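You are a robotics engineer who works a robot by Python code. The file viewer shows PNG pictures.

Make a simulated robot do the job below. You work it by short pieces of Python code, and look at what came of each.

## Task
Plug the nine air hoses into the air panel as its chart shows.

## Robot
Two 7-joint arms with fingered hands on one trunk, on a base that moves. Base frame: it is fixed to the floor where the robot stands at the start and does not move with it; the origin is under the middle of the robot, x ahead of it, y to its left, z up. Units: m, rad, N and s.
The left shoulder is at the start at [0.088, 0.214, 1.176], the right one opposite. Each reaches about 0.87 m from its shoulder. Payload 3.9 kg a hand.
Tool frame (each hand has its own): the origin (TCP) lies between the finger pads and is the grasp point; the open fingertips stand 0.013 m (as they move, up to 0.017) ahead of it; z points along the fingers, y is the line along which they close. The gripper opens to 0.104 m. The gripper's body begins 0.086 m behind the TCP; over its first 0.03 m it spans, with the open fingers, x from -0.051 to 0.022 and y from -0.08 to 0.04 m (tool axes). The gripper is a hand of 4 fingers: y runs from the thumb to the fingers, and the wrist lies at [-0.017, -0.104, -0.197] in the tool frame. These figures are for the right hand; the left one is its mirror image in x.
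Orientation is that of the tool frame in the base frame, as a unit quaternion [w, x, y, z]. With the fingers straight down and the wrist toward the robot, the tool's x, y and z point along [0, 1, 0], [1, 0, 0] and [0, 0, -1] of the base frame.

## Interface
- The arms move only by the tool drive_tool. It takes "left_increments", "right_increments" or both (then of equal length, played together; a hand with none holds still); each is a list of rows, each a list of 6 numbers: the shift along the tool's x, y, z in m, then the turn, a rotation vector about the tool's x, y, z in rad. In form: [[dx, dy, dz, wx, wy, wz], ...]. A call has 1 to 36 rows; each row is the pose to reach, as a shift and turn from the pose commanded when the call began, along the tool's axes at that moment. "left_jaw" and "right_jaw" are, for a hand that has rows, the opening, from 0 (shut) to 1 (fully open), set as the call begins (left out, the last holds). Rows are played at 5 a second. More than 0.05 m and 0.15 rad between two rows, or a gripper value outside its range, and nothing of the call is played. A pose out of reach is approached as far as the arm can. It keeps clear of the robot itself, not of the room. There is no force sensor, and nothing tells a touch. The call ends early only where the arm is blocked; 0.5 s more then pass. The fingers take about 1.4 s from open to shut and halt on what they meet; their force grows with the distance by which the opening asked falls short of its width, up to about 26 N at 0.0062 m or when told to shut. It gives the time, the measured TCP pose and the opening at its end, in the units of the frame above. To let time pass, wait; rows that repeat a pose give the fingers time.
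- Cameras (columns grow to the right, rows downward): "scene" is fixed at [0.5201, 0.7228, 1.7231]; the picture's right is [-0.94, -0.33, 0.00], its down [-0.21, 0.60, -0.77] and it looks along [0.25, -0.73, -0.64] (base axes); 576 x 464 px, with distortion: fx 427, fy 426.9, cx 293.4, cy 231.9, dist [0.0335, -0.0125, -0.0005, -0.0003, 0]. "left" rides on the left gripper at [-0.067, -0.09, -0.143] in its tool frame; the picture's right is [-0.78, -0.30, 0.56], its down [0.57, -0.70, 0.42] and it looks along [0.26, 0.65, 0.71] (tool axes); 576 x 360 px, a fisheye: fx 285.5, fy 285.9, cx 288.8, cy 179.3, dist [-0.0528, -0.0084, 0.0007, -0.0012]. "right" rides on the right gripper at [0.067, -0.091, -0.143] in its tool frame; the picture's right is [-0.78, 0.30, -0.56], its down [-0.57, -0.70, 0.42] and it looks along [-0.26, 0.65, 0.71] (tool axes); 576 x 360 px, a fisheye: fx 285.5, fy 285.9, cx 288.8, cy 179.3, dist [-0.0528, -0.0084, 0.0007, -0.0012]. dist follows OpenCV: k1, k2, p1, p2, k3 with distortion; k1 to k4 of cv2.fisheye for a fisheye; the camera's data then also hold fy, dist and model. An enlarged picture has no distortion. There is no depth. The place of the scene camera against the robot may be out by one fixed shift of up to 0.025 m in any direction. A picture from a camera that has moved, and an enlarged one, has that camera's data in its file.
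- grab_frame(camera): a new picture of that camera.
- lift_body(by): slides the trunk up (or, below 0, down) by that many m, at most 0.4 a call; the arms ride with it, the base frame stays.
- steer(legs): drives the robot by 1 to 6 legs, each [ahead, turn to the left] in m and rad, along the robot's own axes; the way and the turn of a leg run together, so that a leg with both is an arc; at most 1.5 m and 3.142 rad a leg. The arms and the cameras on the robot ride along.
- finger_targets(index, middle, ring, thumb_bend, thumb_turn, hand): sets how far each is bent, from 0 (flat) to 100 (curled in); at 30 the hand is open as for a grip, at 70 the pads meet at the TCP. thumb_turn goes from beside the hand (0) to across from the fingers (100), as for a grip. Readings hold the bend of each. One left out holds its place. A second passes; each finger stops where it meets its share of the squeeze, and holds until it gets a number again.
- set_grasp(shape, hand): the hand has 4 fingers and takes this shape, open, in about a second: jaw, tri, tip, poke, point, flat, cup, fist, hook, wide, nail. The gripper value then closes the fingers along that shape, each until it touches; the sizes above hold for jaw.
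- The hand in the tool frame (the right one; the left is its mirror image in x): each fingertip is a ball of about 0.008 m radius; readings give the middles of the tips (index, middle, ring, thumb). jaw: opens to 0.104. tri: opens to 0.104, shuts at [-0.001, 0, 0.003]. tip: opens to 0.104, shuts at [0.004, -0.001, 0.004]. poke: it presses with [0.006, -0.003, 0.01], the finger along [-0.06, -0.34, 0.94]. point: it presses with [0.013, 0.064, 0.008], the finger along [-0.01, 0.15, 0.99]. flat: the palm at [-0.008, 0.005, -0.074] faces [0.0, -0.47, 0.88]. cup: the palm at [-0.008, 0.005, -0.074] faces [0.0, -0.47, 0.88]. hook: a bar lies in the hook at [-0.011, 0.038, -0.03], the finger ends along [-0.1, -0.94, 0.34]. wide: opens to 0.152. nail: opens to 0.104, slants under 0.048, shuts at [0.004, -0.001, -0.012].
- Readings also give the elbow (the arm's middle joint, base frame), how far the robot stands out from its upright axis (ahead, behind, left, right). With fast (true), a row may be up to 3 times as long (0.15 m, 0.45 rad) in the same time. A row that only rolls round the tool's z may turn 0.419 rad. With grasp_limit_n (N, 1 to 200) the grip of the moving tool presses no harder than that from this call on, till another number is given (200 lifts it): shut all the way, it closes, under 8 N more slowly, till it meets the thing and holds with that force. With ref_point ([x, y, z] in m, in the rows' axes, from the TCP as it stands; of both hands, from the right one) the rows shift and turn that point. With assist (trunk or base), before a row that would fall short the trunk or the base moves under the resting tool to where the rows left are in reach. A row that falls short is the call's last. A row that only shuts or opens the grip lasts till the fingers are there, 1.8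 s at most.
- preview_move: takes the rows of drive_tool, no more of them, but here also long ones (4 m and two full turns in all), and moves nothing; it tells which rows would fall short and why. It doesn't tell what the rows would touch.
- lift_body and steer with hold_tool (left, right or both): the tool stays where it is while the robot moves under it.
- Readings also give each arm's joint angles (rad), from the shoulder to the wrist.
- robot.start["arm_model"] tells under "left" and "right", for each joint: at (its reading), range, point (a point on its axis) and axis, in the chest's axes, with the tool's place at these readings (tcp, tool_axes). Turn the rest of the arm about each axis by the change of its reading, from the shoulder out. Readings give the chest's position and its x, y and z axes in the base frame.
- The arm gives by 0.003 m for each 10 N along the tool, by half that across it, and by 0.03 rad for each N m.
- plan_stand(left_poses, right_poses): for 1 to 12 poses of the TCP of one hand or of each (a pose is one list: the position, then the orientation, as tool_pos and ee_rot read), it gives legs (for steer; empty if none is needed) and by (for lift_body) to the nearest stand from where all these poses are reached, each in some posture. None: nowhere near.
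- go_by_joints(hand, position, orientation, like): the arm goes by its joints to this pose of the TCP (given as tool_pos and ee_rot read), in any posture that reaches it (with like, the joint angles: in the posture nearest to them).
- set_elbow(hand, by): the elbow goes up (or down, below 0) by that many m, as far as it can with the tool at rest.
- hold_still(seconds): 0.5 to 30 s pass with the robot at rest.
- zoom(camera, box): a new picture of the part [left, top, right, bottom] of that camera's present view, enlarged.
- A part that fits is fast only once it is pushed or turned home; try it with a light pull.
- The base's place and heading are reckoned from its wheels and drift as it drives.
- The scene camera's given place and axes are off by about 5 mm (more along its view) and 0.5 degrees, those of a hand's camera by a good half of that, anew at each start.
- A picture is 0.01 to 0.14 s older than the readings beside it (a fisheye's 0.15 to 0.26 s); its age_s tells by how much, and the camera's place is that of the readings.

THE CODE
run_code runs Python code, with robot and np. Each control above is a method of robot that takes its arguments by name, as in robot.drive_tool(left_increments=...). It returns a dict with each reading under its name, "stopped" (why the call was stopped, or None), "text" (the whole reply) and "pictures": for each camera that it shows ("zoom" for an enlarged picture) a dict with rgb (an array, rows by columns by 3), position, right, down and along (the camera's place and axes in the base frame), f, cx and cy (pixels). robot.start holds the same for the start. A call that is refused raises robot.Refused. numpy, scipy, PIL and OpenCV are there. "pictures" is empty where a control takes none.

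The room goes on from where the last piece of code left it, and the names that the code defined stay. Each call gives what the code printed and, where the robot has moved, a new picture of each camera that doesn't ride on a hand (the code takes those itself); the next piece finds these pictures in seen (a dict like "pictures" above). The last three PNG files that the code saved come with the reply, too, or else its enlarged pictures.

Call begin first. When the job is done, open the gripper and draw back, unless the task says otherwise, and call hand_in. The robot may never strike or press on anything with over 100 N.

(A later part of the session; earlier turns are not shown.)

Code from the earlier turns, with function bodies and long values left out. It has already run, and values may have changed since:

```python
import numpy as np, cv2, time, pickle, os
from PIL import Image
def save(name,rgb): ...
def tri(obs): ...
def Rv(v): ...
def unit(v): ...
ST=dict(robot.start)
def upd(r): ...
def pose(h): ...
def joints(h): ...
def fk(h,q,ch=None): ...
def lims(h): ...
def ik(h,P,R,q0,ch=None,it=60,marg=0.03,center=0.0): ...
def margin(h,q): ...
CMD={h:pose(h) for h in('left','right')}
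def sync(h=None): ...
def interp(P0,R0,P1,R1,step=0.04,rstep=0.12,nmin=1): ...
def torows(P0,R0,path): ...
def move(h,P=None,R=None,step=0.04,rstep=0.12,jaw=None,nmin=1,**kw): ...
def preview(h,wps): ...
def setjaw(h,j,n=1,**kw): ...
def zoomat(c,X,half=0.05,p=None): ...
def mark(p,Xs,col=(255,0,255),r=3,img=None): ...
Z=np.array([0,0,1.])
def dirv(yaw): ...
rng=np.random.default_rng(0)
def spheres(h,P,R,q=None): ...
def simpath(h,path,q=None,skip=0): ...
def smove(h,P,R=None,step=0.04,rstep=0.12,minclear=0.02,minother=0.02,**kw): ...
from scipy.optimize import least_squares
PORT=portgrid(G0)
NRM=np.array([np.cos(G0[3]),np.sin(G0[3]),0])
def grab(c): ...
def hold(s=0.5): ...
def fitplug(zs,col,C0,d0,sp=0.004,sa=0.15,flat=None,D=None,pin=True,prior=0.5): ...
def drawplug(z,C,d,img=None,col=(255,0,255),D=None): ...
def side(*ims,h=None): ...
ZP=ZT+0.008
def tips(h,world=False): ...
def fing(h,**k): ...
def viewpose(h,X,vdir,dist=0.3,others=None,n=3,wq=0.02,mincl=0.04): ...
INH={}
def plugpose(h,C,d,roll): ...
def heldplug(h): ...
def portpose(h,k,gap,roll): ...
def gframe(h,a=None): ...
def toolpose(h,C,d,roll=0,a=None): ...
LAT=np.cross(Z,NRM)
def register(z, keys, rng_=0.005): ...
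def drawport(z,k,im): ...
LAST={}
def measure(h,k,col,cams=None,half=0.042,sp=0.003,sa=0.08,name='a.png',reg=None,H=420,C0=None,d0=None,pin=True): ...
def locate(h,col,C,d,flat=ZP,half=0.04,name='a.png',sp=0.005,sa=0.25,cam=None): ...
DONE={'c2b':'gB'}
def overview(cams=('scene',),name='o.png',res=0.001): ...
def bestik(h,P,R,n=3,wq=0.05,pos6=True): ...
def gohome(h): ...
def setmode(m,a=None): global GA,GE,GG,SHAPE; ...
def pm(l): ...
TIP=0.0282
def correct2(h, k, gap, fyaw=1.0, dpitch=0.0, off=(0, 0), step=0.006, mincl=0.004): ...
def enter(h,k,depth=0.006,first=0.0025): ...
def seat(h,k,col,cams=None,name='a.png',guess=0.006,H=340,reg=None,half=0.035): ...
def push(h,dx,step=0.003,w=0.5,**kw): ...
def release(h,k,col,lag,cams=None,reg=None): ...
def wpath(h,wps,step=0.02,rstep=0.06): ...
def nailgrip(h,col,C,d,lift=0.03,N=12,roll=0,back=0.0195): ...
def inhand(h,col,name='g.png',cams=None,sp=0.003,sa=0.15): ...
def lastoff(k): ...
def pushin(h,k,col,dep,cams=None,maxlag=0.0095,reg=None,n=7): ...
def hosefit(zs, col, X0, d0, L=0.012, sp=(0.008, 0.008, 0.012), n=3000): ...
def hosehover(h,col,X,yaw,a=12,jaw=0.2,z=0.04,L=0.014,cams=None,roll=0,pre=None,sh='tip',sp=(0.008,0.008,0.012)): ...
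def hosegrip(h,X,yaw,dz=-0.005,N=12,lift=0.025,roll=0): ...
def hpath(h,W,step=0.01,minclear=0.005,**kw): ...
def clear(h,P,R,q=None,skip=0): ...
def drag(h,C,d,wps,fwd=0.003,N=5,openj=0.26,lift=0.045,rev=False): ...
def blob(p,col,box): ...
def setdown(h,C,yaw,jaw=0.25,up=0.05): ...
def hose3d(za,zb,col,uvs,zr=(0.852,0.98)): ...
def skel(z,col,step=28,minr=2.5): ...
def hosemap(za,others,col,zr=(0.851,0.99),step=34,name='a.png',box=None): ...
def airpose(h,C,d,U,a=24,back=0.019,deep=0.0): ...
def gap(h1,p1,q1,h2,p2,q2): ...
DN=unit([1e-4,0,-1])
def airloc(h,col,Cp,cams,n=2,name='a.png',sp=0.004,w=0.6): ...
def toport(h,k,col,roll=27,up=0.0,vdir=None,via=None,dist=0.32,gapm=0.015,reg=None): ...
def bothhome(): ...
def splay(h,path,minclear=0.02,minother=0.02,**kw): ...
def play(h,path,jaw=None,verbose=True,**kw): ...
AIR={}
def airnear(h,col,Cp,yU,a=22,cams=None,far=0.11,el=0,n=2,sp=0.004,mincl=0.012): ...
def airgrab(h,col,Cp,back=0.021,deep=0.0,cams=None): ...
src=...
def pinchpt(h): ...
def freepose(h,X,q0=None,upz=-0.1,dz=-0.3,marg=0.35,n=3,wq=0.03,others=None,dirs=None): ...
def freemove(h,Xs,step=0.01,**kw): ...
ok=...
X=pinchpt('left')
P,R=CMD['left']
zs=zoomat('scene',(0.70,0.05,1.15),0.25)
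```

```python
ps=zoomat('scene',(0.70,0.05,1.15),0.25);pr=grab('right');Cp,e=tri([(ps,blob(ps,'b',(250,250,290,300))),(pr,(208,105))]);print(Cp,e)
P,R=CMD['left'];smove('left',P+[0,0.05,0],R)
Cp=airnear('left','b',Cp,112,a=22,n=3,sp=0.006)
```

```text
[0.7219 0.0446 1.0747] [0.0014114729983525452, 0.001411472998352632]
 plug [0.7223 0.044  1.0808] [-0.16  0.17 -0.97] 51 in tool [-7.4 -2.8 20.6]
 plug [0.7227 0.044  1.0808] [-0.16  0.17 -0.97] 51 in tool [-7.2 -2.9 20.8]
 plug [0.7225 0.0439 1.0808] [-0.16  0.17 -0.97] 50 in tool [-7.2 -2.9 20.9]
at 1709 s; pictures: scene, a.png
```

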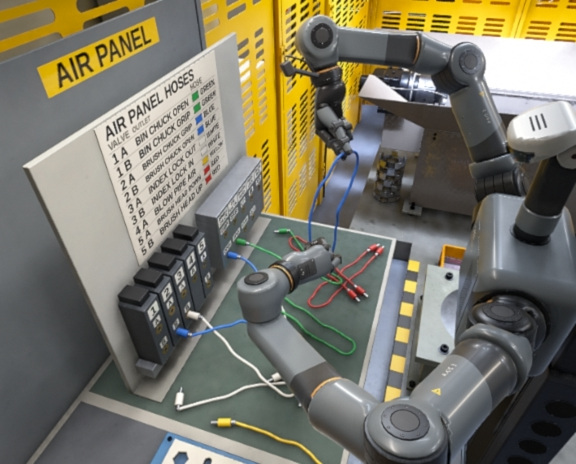

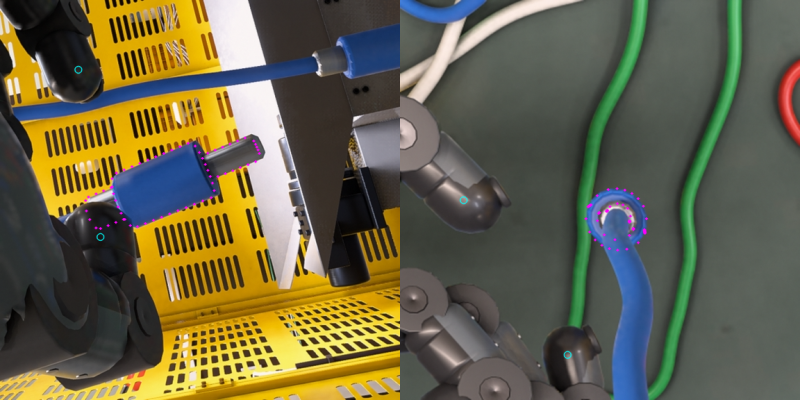

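```python
src='''
def airloc(h,col,Cp,cams,n=2,name='a.png',sp=0.004,w=0.6):
    out=[];ds=[]
    for i in range(n):
        if i: hold(w)
        zs=[zoomat(c,Cp,0.05) for c in cams];C,d,s=fitplug(zs,col,Cp,DN,sp,0.08);out.append(C);ds.append(d);P,R=pose(h);print(' plug',C,d.round(2),'%.0f'%s,'in tool',(R.T@(C-P)*1e3).round(1))
    T=tips(h,True);save(name,side(*[mark(z,T,(0,255,255),5,drawplug(z,C,d)) for z in zs],h=340));AIR['dd']=unit(np.mean(ds,0));AIR['spread']=np.ptp(out,axis=0).max();return np.mean(out,0)
'''
open('/workdir/lib40.py','w').write(src);exec(src)
AIR['dd']=unit([-0.16,0.17,-0.97]);s=airgrab('left','b',Cp,deep=0.001,back=0.020)
```

```text
w 0.0
inhand [-17.   -6.9  -1.8] [-0.89 -0.38  0.26] score 42 tips [ -8.    5.5 -11.2   1.3 -13.9 -13. ]
at 1714 s; pictures: scene, g.png
```

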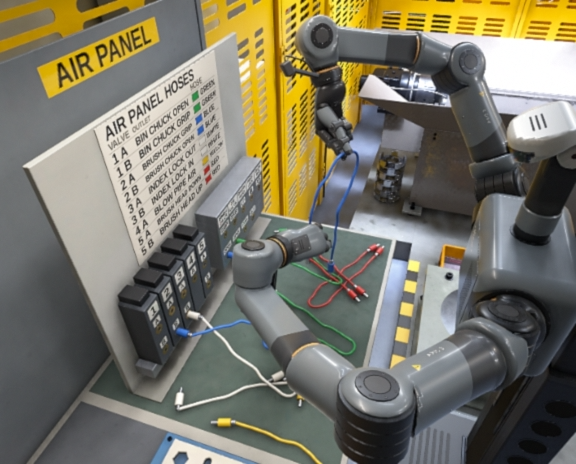

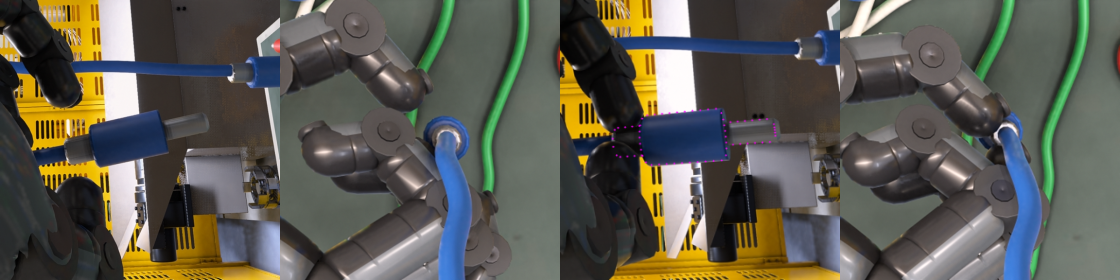

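```python
src='''
def play2(PL,PR,step=0.012,minother=0.015):
    # PL, PR: lists of poses of equal length; both hands go through them together
    pl=[];pr=[];cl,cr=CMD['left'],CMD['right']
    for a,b in zip(PL,PR):
        n=max(len(interp(*cl,*a,step,0.07)),len(interp(*cr,*b,step,0.07)));pl+=interp(*cl,*a,9,9,n);pr+=interp(*cr,*b,9,9,n);cl,cr=a,b
    ql,qr=joints('left'),joints('right');g=9;c=9;idx=np.unique(np.linspace(0,len(pl)-1,min(len(pl),20)).round().astype(int))
    for i in idx:
        ql=ik('left',*pl[i],ql,it=24,center=0.1)[0];qr=ik('right',*pr[i],qr,it=24,center=0.1)[0];g=min(g,gap('left',pl[i],ql,'right',pr[i],qr));c=min(c,clear('left',*pl[i],ql)[0],clear('right',*pr[i],qr)[0])
    if g<minother or c<0.008: print('NOT MOVED gap',g,'clear',c);return False
    t=robot.preview_move(left_increments=torows(*CMD['left'],[pl[i] for i in idx]),right_increments=torows(*CMD['right'],[pr[i] for i in idx]))['text']
    if 'short' in t: print('NOT MOVED',t[:500]);return False
    for i in range(0,len(pl),36):
        r=upd(robot.drive_tool(left_increments=torows(*CMD['left'],pl[i:i+36]),right_increments=torows(*CMD['right'],pr[i:i+36])));CMD['left']=pl[i:i+36][-1];CMD['right']=pr[i:i+36][-1]
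        if r.get('stopped') or [k for k in r if 'short' in k or 'reach' in k]: print('!! short',r['text'][:200]);sync();return False
    return True
def tp(h,X,yaw,roll,pitch=0):
    setmode(ST[h+'_shape'],20 if ST[h+'_shape']=='nail' else 12);d=dirv(yaw)*np.cos(np.radians(pitch))+Z*np.sin(np.radians(pitch));return toolpose(h,X,d,roll)
def hpath(h,W,step=0.01,minclear=0.005,**kw):
    path=wpath(h,[tp(h,*w) for w in W],step,0.07);ok=splay(h,path,minclear=minclear,minother=0.012,**kw);print('moved',ok);return ok
'''
open('/workdir/lib41.py','w').write(src);exec(src)
ok=play2([tp('left',(0.765,0.175,1.16),40,42)],[tp('right',(0.64,0.015,1.175),55,35)],0.008);hold(1);print(ok,tips('left').ravel())
save('s.png',side(zoomat('scene',(0.68,0.05,1.05),0.25)['rgb'],zoomat('left',pinchpt('left'),0.05)['rgb'],grab('right')['rgb'],h=320))
```

```text
True [-0.0077  0.0052 -0.0101  0.0017 -0.0128 -0.0125]
at 1720 s; pictures: scene, s.png
```

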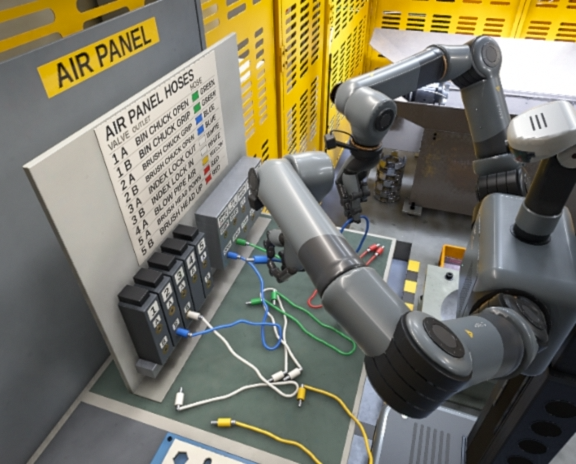

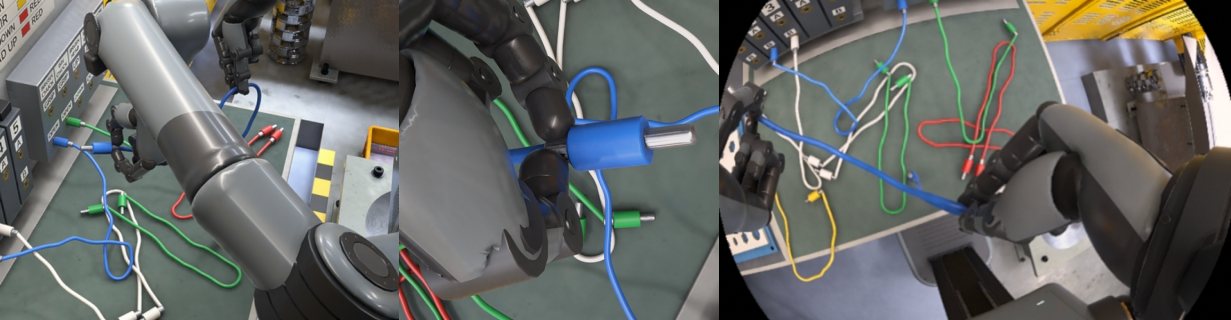

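```python
ok=play2([tp('left',(0.73,0.16,1.29),30,70),tp('left',(0.67,0.11,1.38),25,92)],[tp('right',(0.64,0.015,1.17),45,45),tp('right',(0.64,0.02,1.17),35,60)],0.01);hold();print(ok,tips('left').ravel())
if ok:
    setjaw('right',0.35);hold();P,R=CMD['right'];print(smove('right',P-R[:,2]*0.05+[0,-0.02,0],R,step=0.01));print(smove('right',P+[0,-0.16,0.0],R));hold(1)
save('s.png',side(zoomat('scene',(0.66,0.05,1.05),0.25)['rgb'],zoomat('left',pinchpt('left'),0.05)['rgb'],grab('right')['rgb'],h=320))
```

```text
True [-0.0083  0.0048 -0.0093  0.0025 -0.0123 -0.013 ]
True
True
at 1734 s; pictures: scene, s.png
```

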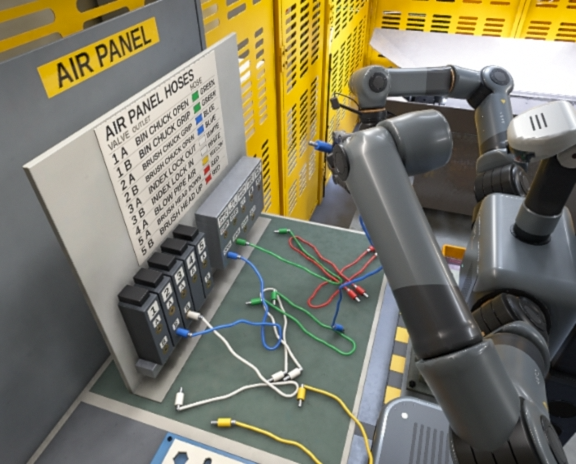

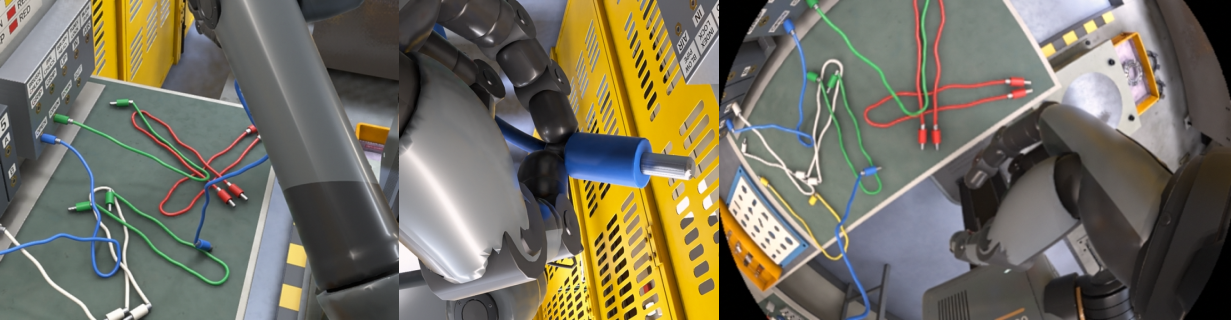

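```python
INH['left']=(np.array([-0.017,-0.010,-0.010]),unit([-0.88,-0.45,-0.05]));inhand('left','b','g.png',sp=0.004,sa=0.25)
ok=hpath('left',[((0.66,0.085,1.43),25,98),((0.66,0.075,1.53),25,105)],0.005);hold(3)
X0=np.array([0.63,0.07,1.0]);zs=zoomat('scene',X0,0.15);pr=grab('right');save('s.png',side(zs['rgb'],pr['rgb'],h=360))
```

```text
inhand [-15.8 -15.9  -6.2] [-0.8  -0.59  0.11] score 43 tips [ -7.2   3.9 -11.1   2.5 -12.3 -13. ]
moved True
at 1744 s; pictures: scene, g.png, s.png
```

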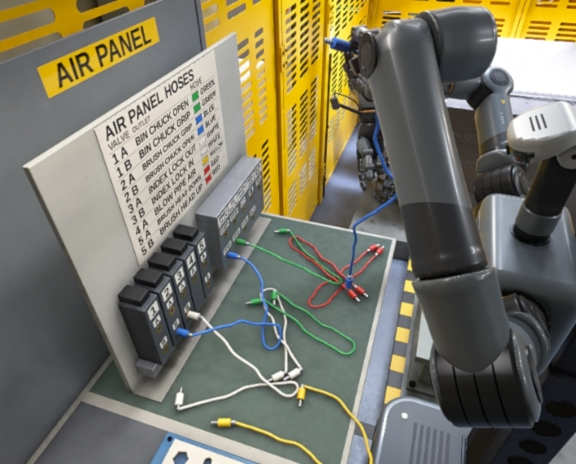

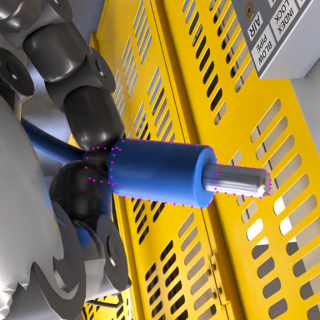

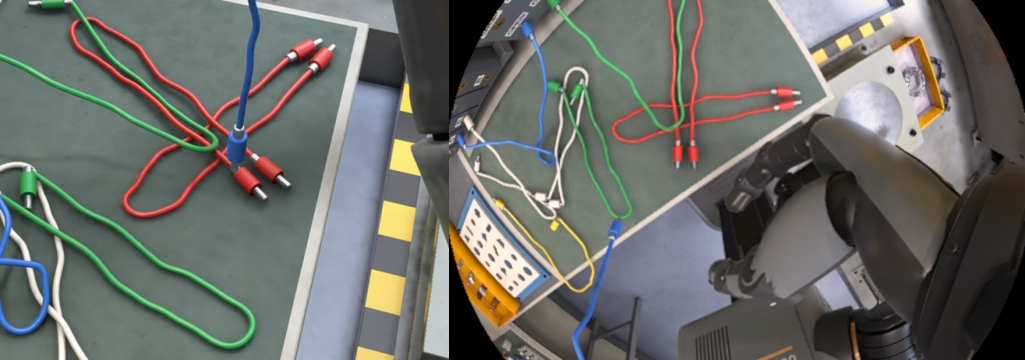

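```python
src='''
def straighten(h,col,want=0.0,tol=0.0025,seq=(96,94.5,93.5,92.5,91.5,90.5)):
    # thumb forward until it stands across from the index finger
    sx=1 if h=='right' else -1
    for tt in seq:
        T=tips(h);dx=(T[0][0]-T[1][0])*sx
        if dx<want+tol: break
        fing(h,thumb_turn=tt);hold(1.0)
    T=tips(h);print('thumb behind by %.1f'%((T[0][0]-T[1][0])*sx*1e3),ST[h+'_bend'][4])
    INH[h]=(np.array([sx*0.024,-0.005,-0.007]),unit([sx*0.96,-0.05,0.22]));return inhand(h,col,'g.png',sp=0.004,sa=0.25)
'''
open('/workdir/lib42.py','w').write(src);exec(src)
straighten('left','b')
ps=zoomat('scene',X0,0.15);pr=grab('right');Cp,e=tri([(ps,blob(ps,'b',(270,150,340,230))),(pr,blob(pr,'b',(150,210,185,245)))]);print(Cp,e)
Cp=airnear('right','b',Cp,-112,a=14,n=3,sp=0.007,cams=['right','scene'])
```

```text
thumb behind by -2.1 96.0
inhand [-25.   -4.6  -6.2] [-1.   -0.02  0.07] score 41 tips [ -6.6   4.1 -11.5  -8.7 -14.8 -12.3]
[0.6225 0.0261 1.0209] [0.0001123725431635623, 0.00011237254316345941]
 plug [0.6197 0.0296 1.0275] [ 0.   -0.03 -1.  ] 31 in tool [12.9  0.6 21.2]
 plug [0.6191 0.0298 1.0273] [-0.    0.02 -1.  ] 32 in tool [13.3  1.3 21.2]
 plug [0.6206 0.0305 1.0279] [ 0.01 -0.04 -1.  ] 30 in tool [12.1  0.2 22.1]
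at 1764 s; pictures: scene, g.png, a.png
```

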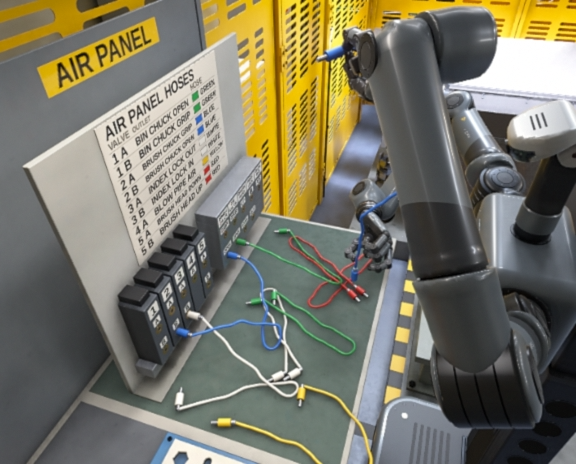

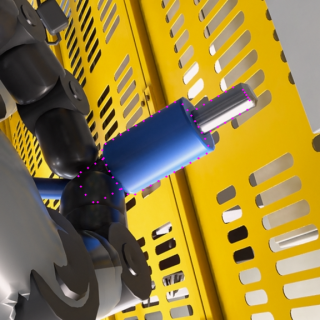

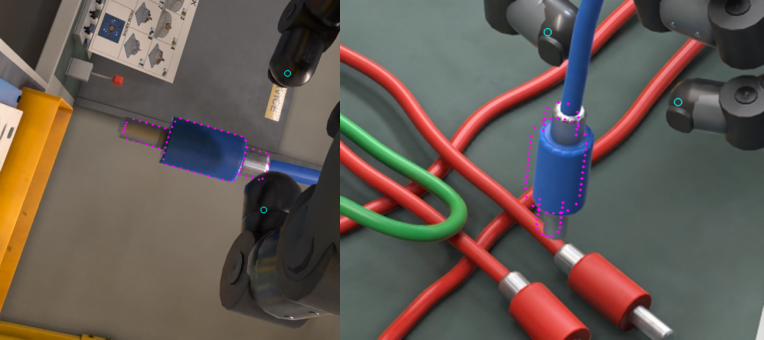

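```python
src='''
def airloc2(h,col,Cp,turn=30,name='a.png',dist=0.032):
    U=AIR['U'];a=AIR['a'];zs=[]
    for t in (turn,0):
        Ut=Rv(Z*np.radians(t))@U;P,R=airpose(h,Cp,-Z,Ut,a,back=0.020)
        if not smove(h,P+Ut*dist,R,step=0.02,minclear=0.008,minother=0.012): return None
        hold(0.8);zs.append(zoomat(h,Cp,0.045))
    C,d,s=fitplug(zs,col,Cp,DN,0.004,0.08);C1,d1,s1=fitplug(zs[1:],col,C,d,0.003,0.05);print(' two views',C,d.round(2),'%.0f'%s,'last alone',C1,'%.0f'%s1)
    save(name,side(*[drawplug(z,C,d) for z in zs],h=300));AIR['dd']=d;return C
'''
open('/workdir/lib43.py','w').write(src);exec(src)
Cp=airloc2('right','b',Cp,30)
```

```text
two views [0.6227 0.0278 1.0293] [ 0.01 -0.   -1.  ] 47 last alone [0.6227 0.0282 1.0295] 53
at 1768 s; pictures: scene, a.png
```

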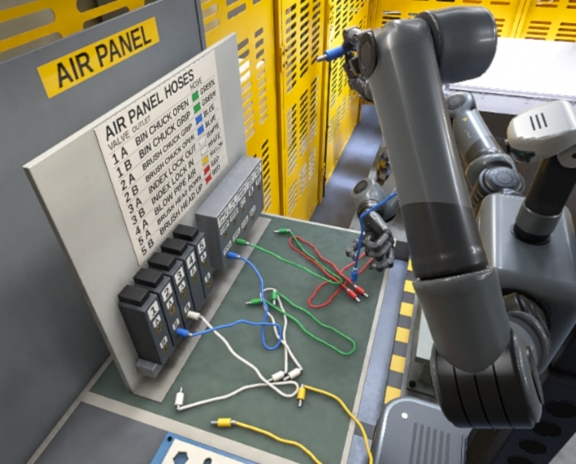

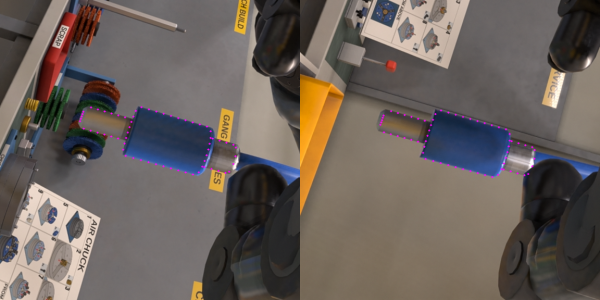

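```python
setmode('nail',14);s=airgrab('right','b',Cp,deep=0.001,back=0.020,cams=['right','scene'])
```

```text
w 0.0016
inhand [ 23.1 -10.4  -3.4] [ 0.91 -0.36  0.22] score 49 tips [  8.9   5.2 -12.    0.6 -12.4 -13.3]
at 1773 s; pictures: scene, g.png
```

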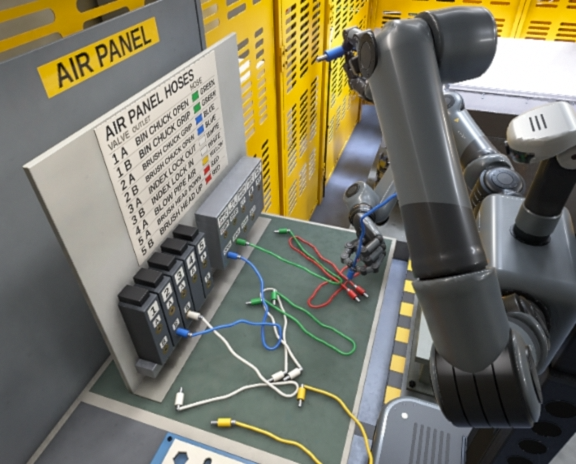

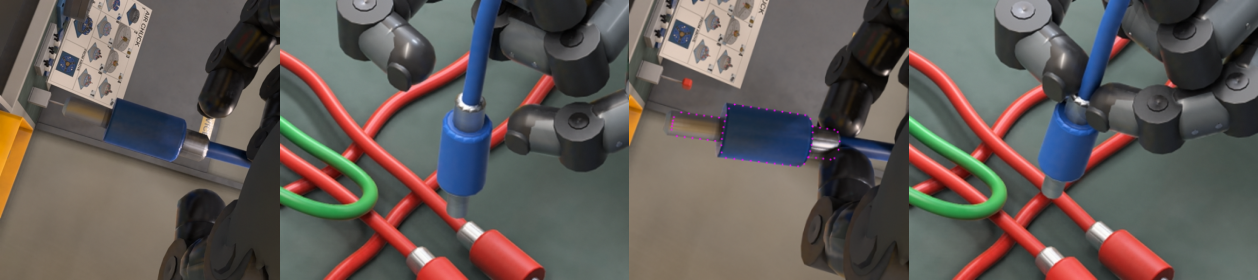

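```python
PL=[tp('left',(0.72,0.16,1.42),22,90),tp('left',(0.76,0.24,1.27),15,62),tp('left',(0.80,0.26,1.15),5,38)]
pe=tp('right',(0.80,-0.07,1.12),-5,32);seg=interp(*CMD['right'],*pe,9,9,3)
ok=play2(PL,seg,0.01);hold(1);print(ok)
straighten('right','b');g1=np.array(Image.open('g.png'));inhand('left','b','g.png',sp=0.004,sa=0.25);g2=np.array(Image.open('g.png'));save('g.png',side(g2,g1))
```

```text
True
thumb behind by -4.2 92.0
inhand [ 29.8   5.  -22. ] [ 0.87  0.37 -0.32] score 48 tips [  8.5   3.5 -11.4  12.7 -13.7 -12.5]
inhand [-25.6  -3.   -7.1] [-1.    0.04  0.02] score 45 tips [ -6.6   4.1 -11.5  -8.7 -15.  -11.4]
at 1789 s; pictures: scene, g.png
```

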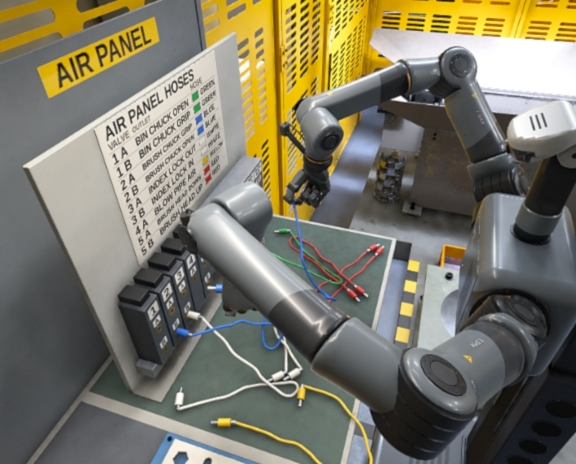

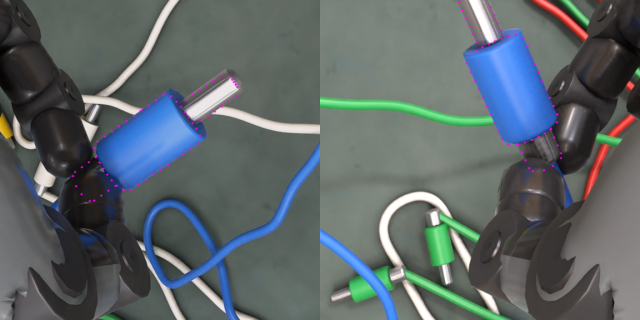

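```python
src=open('/workdir/lib10.py').read()
src=src.replace("wq=0.02,mincl=0.04)","wq=0.02,mincl=0.04,udir=None,wu=0.35)").replace("wq*(q-q0)]","wq*(q-q0),np.zeros(3) if udir is None else wu*(R@gframe(h,10)[1]-udir)]")
open('/workdir/lib10.py','w').write(src);exec(src)
k='2A';h='left';dd=Rv(-LAT*np.radians(5))@NRM
for r in (20,30):
    P,R=plugpose(h,PORT[k]+NRM*0.0157-dd*TIP,dd,r);q=bestik(h,P,R);print(r,margin(h,q),clear(h,P,R,q),spheres(h,P,R)[12])
P,R=plugpose(h,PORT[k]-NRM*0.015-dd*TIP,dd,25);q=bestik(h,P,R)
Po,Ro,qo=viewpose('right',PORT[k],[-0.35,-0.85,0.35],0.36,others=spheres(h,P,R,q),udir=dirv(0));print(Ro@gframe('right',10)[1],Ro@gframe('right',10)[2])
```

```text
20 0.540848524121966 (0.01508994831793299, (2, 3)) [0.9759 0.2216 1.1917 0.02  ]
30 0.5688675013284163 (0.014057890362362947, (2, 3)) [0.975  0.2521 1.1946 0.02  ]
view right cost 0.000 dir [-0.35 -0.86  0.36] dist 0.36 q [ 1.41  1.04 -1.31  1.75 -0.99  0.85 -0.52] P [0.782 0.085 1.049]
[ 1.     -0.0094  0.003 ] [-0.0097 -0.9922  0.1244]
at 1789 s; pictures: none, as the robot has not moved
```

```python
ok=play2([(P-NRM*0.05+Z*0.03,R),(P,R)],[(Po+[0,-0.04,0.03],Ro),(Po,Ro)],0.012);hold();print(ok)
if ok: measure(h,k,'b',sp=0.004,sa=0.12,H=360)
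```

```text
True
 reg left [-0.1 -1.2 -0.1] q 0.17; reg right [0.5 0.3 1.3] q 0.57;
 tip gap 12.6 left -1.3 up 1.9 | yaw 0.6 pitch 11.2 | score 44 | inhand [-29.4  -5.2  -6.7] [-1.   -0.   -0.08] w 0.0038
at 1794 s; pictures: scene, a.png
```

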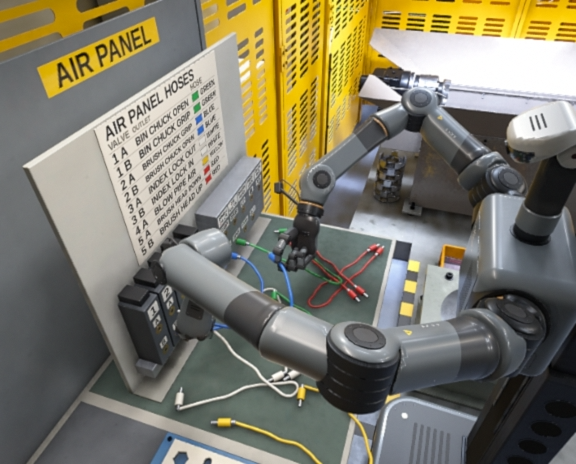

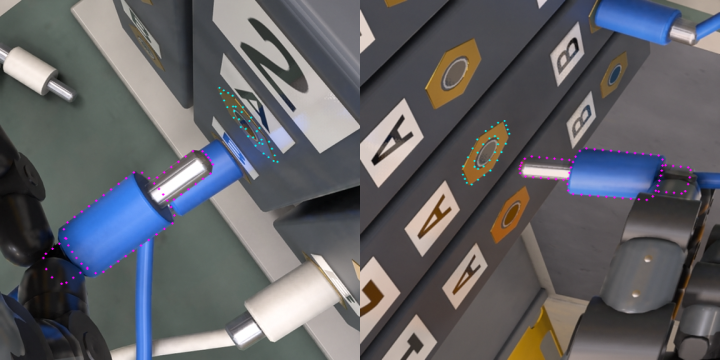

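```python
correct2(h,k,0.006,dpitch=3);hold();measure(h,k,'b',name=None)
z=zoomat('left',PORT[k]-NRM*0.004,0.022);z1=dict(z);z1['position']=z['position']-LAST['zs'][0]['shift']
save('a.png',side(z['rgb'],drawport(z1,k,drawplug(z1,LAST['C'],LAST['d'])),h=450))
```

```text
clear 0.036 (2, 3) home 0.014 (2, 3)
 reg left [ 0.7 -1.6 -0.1] q 0.07; reg right [0.8 0.1 0.9] q 0.57;
 tip gap 5.7 left 1.2 up 0.6 | yaw -0.3 pitch 8.8 | score 42 | inhand [-28.7  -2.2  -6.5] [-1.   -0.01 -0.09] w 0.0038
at 1795 s; pictures: scene, a.png
```

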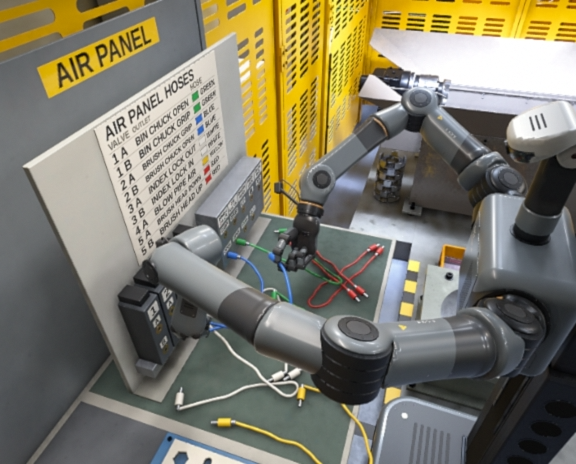

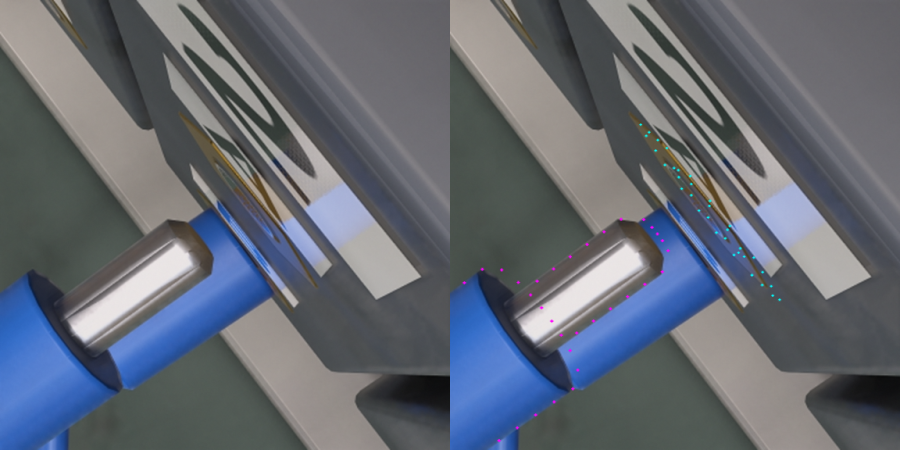

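```python
src='''
def measure(h,k,col,cams=None,half=0.042,sp=0.003,sa=0.08,name='a.png',reg=None,H=340,C0=None,d0=None,pin=True):
    cams=cams or [h,'left' if h=='right' else 'right']
    C,d=heldplug(h) if C0 is None else (C0,d0);zs=[]
    for c in cams:
        z0=zoomat(c,(C-d*0.012+PORT[k]+NRM*0.008)/2,half if c!='scene' else max(half,0.05))
        z,sh,q=register(z0,reg or [k])
        if q<0.3:
            old=[o for o in LAST.get('zs',[]) if o.get('cam')==c and LAST.get('k')==k and o.get('good')]
            sh=old[0]['shift'] if old else np.zeros(3);z=dict(z0);z['position']=z0['position']-sh;z['good']=bool(old)
        else: z['good']=True
        z['cam']=c;z['shift']=sh;zs.append(z);print(' reg',c,(sh*1000).round(1),'q %.2f'%q,end=';')
    C,d,s=fitplug(zs,col,C,d,sp,sa,pin=pin);T=C+d*TIP-PORT[k];P,R=pose(h);INH[h]=(R.T@(C-P),R.T@d)
    print('\\n tip gap %.1f left %.1f up %.1f | yaw %.1f pitch %.1f | score %.0f | inhand'%(-T@NRM*1e3,T@LAT*1e3,T[2]*1e3,np.degrees(np.arcsin(d@LAT)),np.degrees(np.arcsin(d[2])),s),(INH[h][0]*1000).round(1),INH[h][1].round(2))
    if name: save(name,side(*[drawport(z,k,drawplug(z,C,d)) for z in zs],h=H))
    LAST.update(C=C,d=d,zs=zs,h=h,k=k,s=s,cmd=CMD[h]);return C,d
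'''
open('/workdir/lib44.py','w').write(src);exec(src)
measure(h,k,'b',name=None);correct2(h,k,0.003,fyaw=0,dpitch=1.5);hold();measure(h,k,'b')
```

```text
reg left [0. 0. 0.] q 0.08; reg right [0.8 0.1 1. ] q 0.57;
 tip gap 6.2 left -0.4 up 1.2 | yaw -0.2 pitch 8.7 | score 44 | inhand [-28.3  -4.   -6.3] [-1.   -0.01 -0.09]
 clear 0.032 (2, 3) home 0.013 (2, 3)
 reg left [0. 0. 0.] q 0.01; reg right [0.5 0.3 1.2] q 0.54;
 tip gap 3.2 left -0.2 up -0.7 | yaw -0.2 pitch 7.1 | score 42 | inhand [-28.3  -5.7  -6.3] [-1.   -0.01 -0.09]
at 1796 s; pictures: scene, a.png
```

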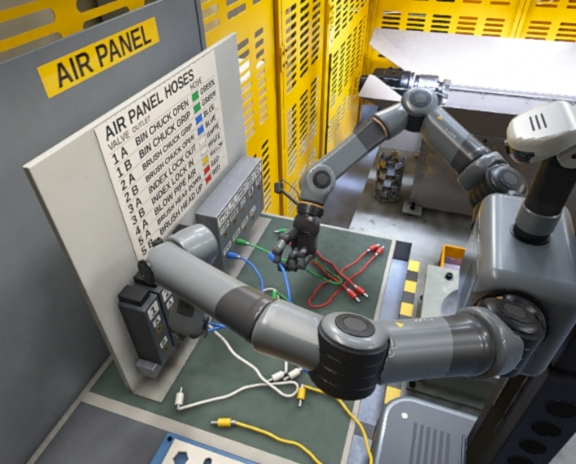

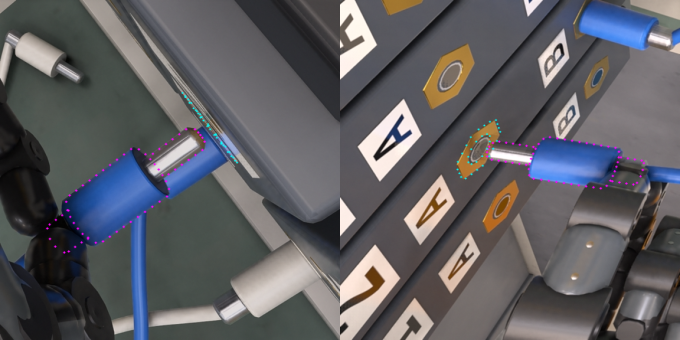

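```python
enter(h,k);dep=seat(h,k,'b',cams=['right'])[0]
if dep>0.003: dep,lag=pushin(h,k,'b',dep,n=4,cams=['right'])
print(clear(h,*pose(h),joints(h)),spheres(h,*pose(h))[12])
```

```text
entered; lag 2.0 lat 0.0 up -2.3 [ -6.6   4.1 -11.5  -8.7 -15.  -11.4]
 depth 4.9 of 15.7 | left -2.1 up 1.0 | yaw -4.7 pitch 3.1 | score 38
push 0.005 lag 1.5 lat 1.2 up -0.7 [ -6.6   4.1 -11.5  -8.7 -15.  -11.4]
 depth 9.3 of 15.7 | left -2.3 up 1.3 | yaw -4.9 pitch 2.7 | score 38
push 0.005 lag 4.5 lat 0.4 up -0.7 [ -6.6   4.1 -11.5  -8.3 -15.8 -11.3]
 depth 10.8 of 15.7 | left -2.9 up 1.5 | yaw -7.2 pitch 3.7 | score 37
push 0.005 lag 4.8 lat 0.3 up -0.1 [ -7.1   3.4 -10.7  -7.7 -17.  -11.2]
 depth 12.0 of 15.7 | left -0.2 up 0.5 | yaw -0.5 pitch 1.5 | score 33
push 0.003 lag 4.5 lat 1.9 up -0.2 [ -7.3   2.  -11.9  -7.7 -17.  -11.2]
 depth 16.2 of 15.7 | left 0.0 up 0.4 | yaw 0.4 pitch 0.8 | score 32
(0.009298509016608903, (2, 3)) [0.9909 0.2404 1.197  0.02  ]
at 1805 s; pictures: scene, a.png
```

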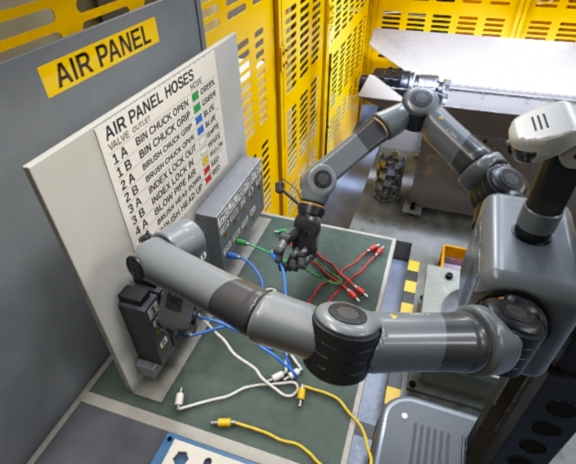

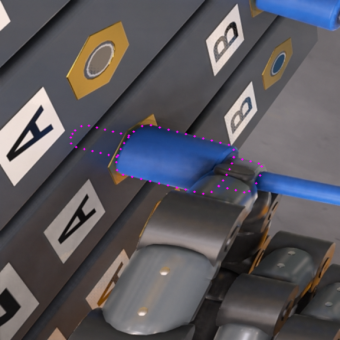

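```python
lag=push(h,0.001);r=release(h,k,'b',lag,cams=['right']);DONE[k]='bA'
P,R=CMD['left'];smove('left',P+[-0.04,0.06,0.03],R)
inhand('right','b','g.png',sp=0.004,sa=0.25);overview()
```

```text
push 0.001 lag 5.3 lat 2.1 up -0.3 [ -7.3   2.  -11.9  -6.9 -17.  -11.3]
push -0.008349745162097365 lag 0.5 lat 1.1 up -0.6 [ -7.3   2.  -11.9  -7.8 -17.3 -11.1]
 depth 16.2 of 15.7 | left 0.2 up 0.4 | yaw 0.5 pitch 0.9 | score 34
 depth 16.1 of 15.7 | left -0.3 up 0.6 | yaw 0.2 pitch 1.2 | score 36
inhand [ 30.3   0.8 -25.4] [ 0.83  0.15 -0.54] score 47 tips [  8.5   3.5 -11.4   9.6 -13.3 -13. ]
at 1813 s; pictures: scene, s.png, g.png, o.png
```

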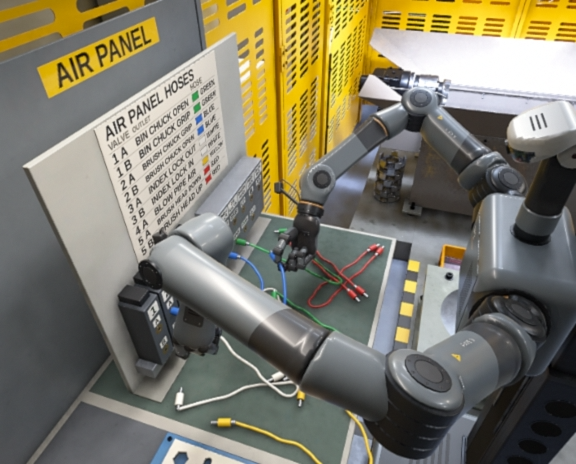

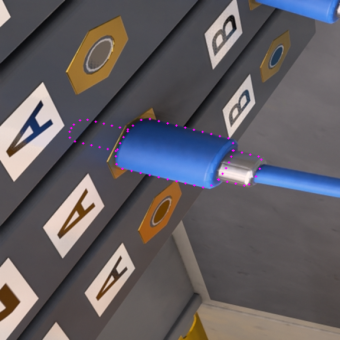

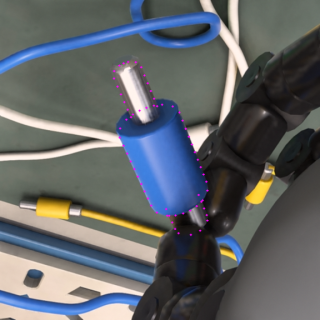

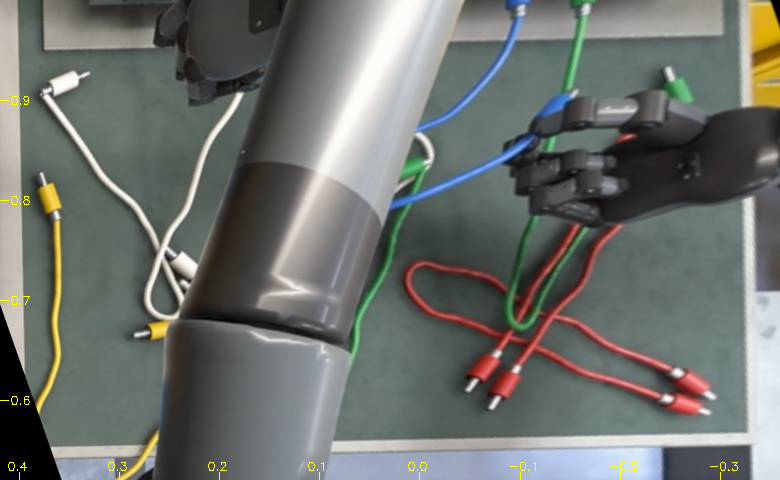

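```python
print(gohome('left'));h='right';setmode('nail',22)
for y_ in (-90,-105,-120):
    P,R=toolpose(h,(0.645,0.02,ZP),dirv(y_),0);q=bestik(h,P,R);print(y_,None if q is None else (round(margin(h,q),2),q.round(2)))
W=[tp(h,(0.72,0.04,1.06),-45,45),tp(h,(0.66,0.03,0.97),-90,15),tp(h,(0.645,0.03,0.90),-100,3)];path=wpath(h,W,0.012,0.07);print(simpath(h,path));print(preview(h,W)['text'][:300])
```

```text
True
-90 (0.49, array([ 1.7 ,  0.36, -1.95,  1.29, -0.71,  1.51,  1.26]))
-105 (0.59, array([ 1.67,  0.45, -1.94,  1.33, -0.65,  1.41,  1.42]))
-120 (0.61, array([ 1.65,  0.54, -1.95,  1.41, -0.58,  1.28,  1.58]))
{'err': np.float64(0.0), 'marg': 0.54, 'clear': (0.041, (0, 0)), 'other': 0.342, 'jump': 0.17, 'q': array([ 1.6 ,  0.57, -1.69,  1.46, -0.84,  1.43,  1.43])}
every row is in reach
right fingertips at the last pose, as now bent (base frame): [[0.64, 0.028, 0.901], [0.653, 0.052, 0.941], [0.663, 0.07, 0.945], [0.655, 0.021, 0.904]]
at 1816 s; pictures: scene
```

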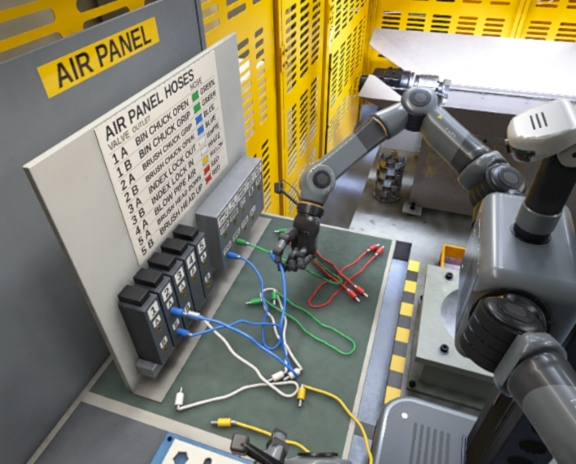

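```python
ok=hpath(h,[((0.72,0.04,1.06),-45,45),((0.66,0.025,0.97),-90,15),((0.643,0.012,0.885),-98,0)],0.012)
setmode('nail',20);P,R=toolpose(h,(0.643,0.012,ZP),dirv(-98),0);move(h,P+Z*0.003,R,step=0.006);hold();z0=zoomat(h,pinchpt(h),0.05)
setjaw(h,0.28);move(h,P+Z*0.02,R,step=0.008);hold()
C,d,_=locate(h,'b',np.array([0.643,0.012,ZP])+dirv(-98)*0.024,dirv(-98),sp=0.008,sa=0.4,half=0.06)
save('a.png',side(z0['rgb'],np.array(Image.open('a.png')),h=340))
```

```text
moved True
plug [ 0.6419 -0.0059  0.86  ] (-115.1, -0.3) score 42.5
at 1829 s; pictures: scene, a.png
```

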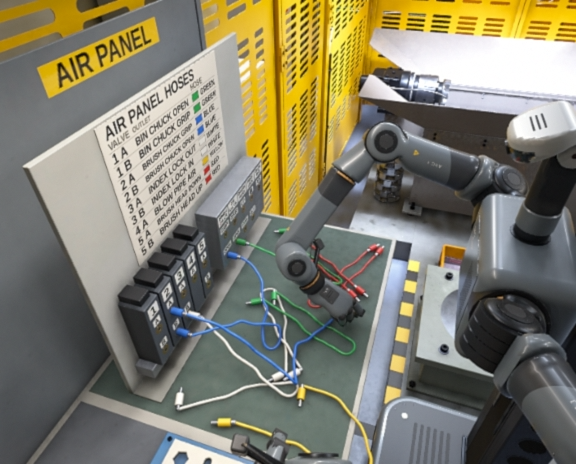

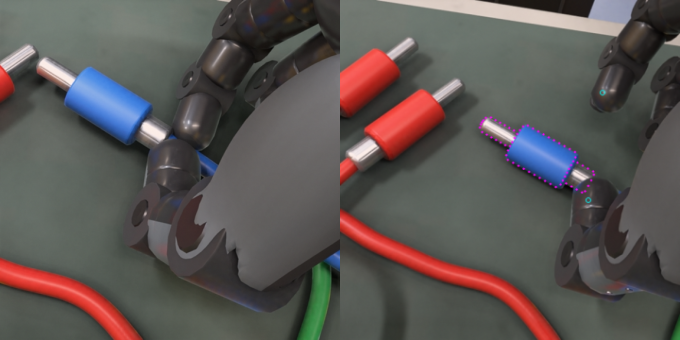

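```python
setmode('nail',22);s=nailgrip(h,'b',C,d,back=0.0185)
```

```text
touch lag [np.float64(0.7), np.float64(0.9), np.float64(1.6)] tips z [0.8611 0.8613]
width 0.002 0.0001
inhand [ 18.2 -11.2  -5.4] [ 0.84 -0.46  0.28] score 40 tips [  8.6   4.8 -11.3  -0.8 -14.  -13.4]
at 1837 s; pictures: scene, g.png
```

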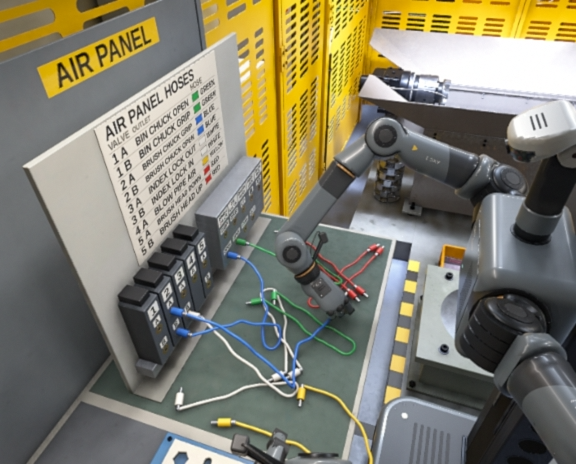

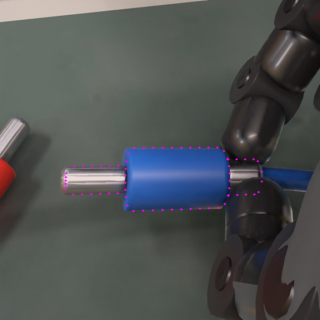

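```python
move(h,CMD[h][0]+Z*0.02)
straighten(h,'b',want=0.002,seq=(97,96,95,94,93.5,93,92.5,92,91.5))
k='c1t'
for r in (15,27):
    P,R=portpose(h,k,-0.0157,r);q=bestik(h,P,R);print(r,margin(h,q),clear(h,P,R,q),spheres(h,P,R)[12])
```

```text
thumb behind by 4.4 100.0
inhand [22.1 -5.4 -3.6] [ 0.96 -0.23  0.18] score 52 tips [  8.6   4.8 -11.3   4.2 -12.8 -11.6]
15 0.24386559057538681 (0.010106323111148199, (3, 12)) [0.9981 0.0313 1.191  0.02  ]
27 0.401683987333219 (0.010106323111148199, (3, 12)) [ 0.9989 -0.0054  1.1962  0.02  ]
at 1840 s; pictures: scene, g.png
```

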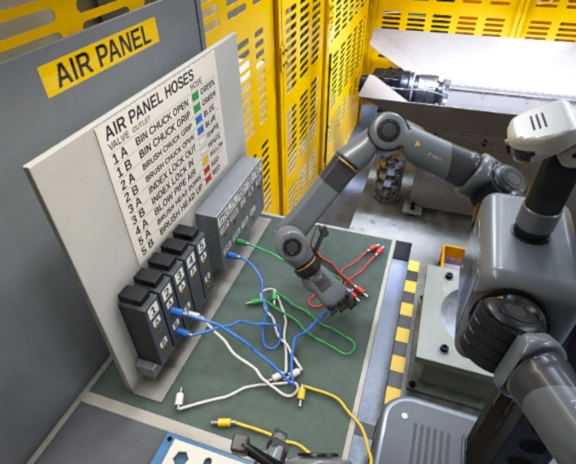

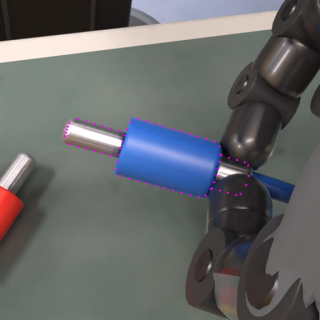

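```python
straighten(h,'b',want=-0.0005,seq=(95.5,95,94.5,94,93.5,93,92.5))
via=[tp(h,(0.69,0.02,1.0),-70,10),tp(h,(0.79,0.0,1.06),-25,22)]
print(toport(h,k,'b',27,4,via=via))
```

```text
thumb behind by -3.1 93.0
inhand [26.9  4.  -6. ] [ 0.99  0.12 -0.09] score 52 tips [  8.6   4.8 -11.3  11.7 -14.2 -13. ]
view left cost 0.000 dir [-0.42  0.8   0.42] dist 0.32 q [ 1.54  1.56 -1.76  1.81 -0.6   0.84 -1.82] P [0.794 0.136 1.015]
 reg right [0. 0. 0.] q 0.11; reg left [ 1.2  1.  -0.6] q 0.55;
 tip gap 12.8 left -4.4 up -1.4 | yaw -10.9 pitch -3.3 | score 34 | inhand [27.1  4.4 -8.7] [ 0.93  0.35 -0.07]
True
at 1854 s; pictures: scene, g.png, a.png
```

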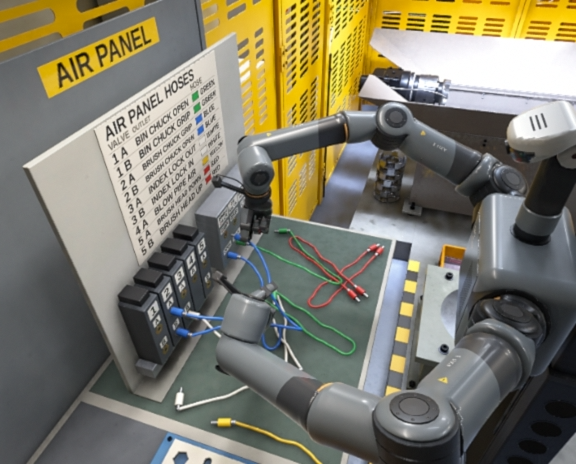

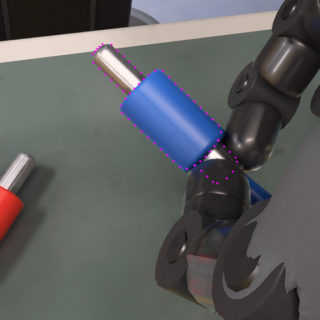

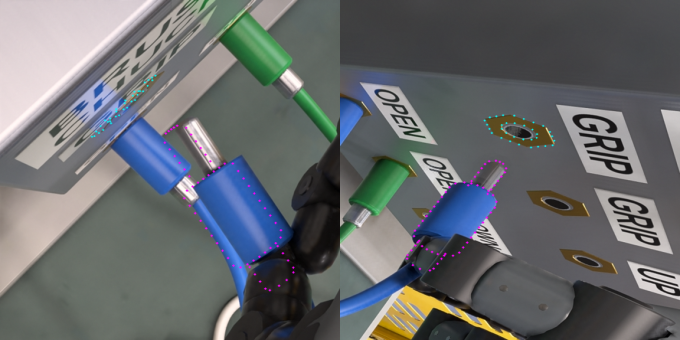

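```python
move(h,CMD[h][0]-NRM*0.015);print(tips(h).ravel())
for tt in (94.5,95.5,96.5,97.5):
    T=tips(h)
    if T[0][0]-T[1][0]>-0.0015: break
    fing(h,thumb_turn=tt);hold(1.5);print(tt,tips(h).ravel())
INH[h]=(np.array([0.027,0.0,-0.007]),unit([0.97,0.15,0.0]));inhand(h,'b','g.png',cams=['right','left'],sp=0.004,sa=0.25)
```

```text
[ 0.0086  0.0048 -0.0113  0.0131 -0.0136 -0.0133]
94.5 [ 0.0086  0.0048 -0.0113  0.0102 -0.0145 -0.0117]
95.5 [ 0.0086  0.0048 -0.0113  0.0102 -0.0145 -0.0117]
96.5 [ 0.0086  0.0048 -0.0113  0.0052 -0.0133 -0.0135]
inhand [ 28.2  -1.3 -11.5] [ 0.94 -0.03 -0.33] score 39 tips [  8.6   4.8 -11.3   5.2 -13.3 -13.5]
at 1862 s; pictures: scene, g.png
```

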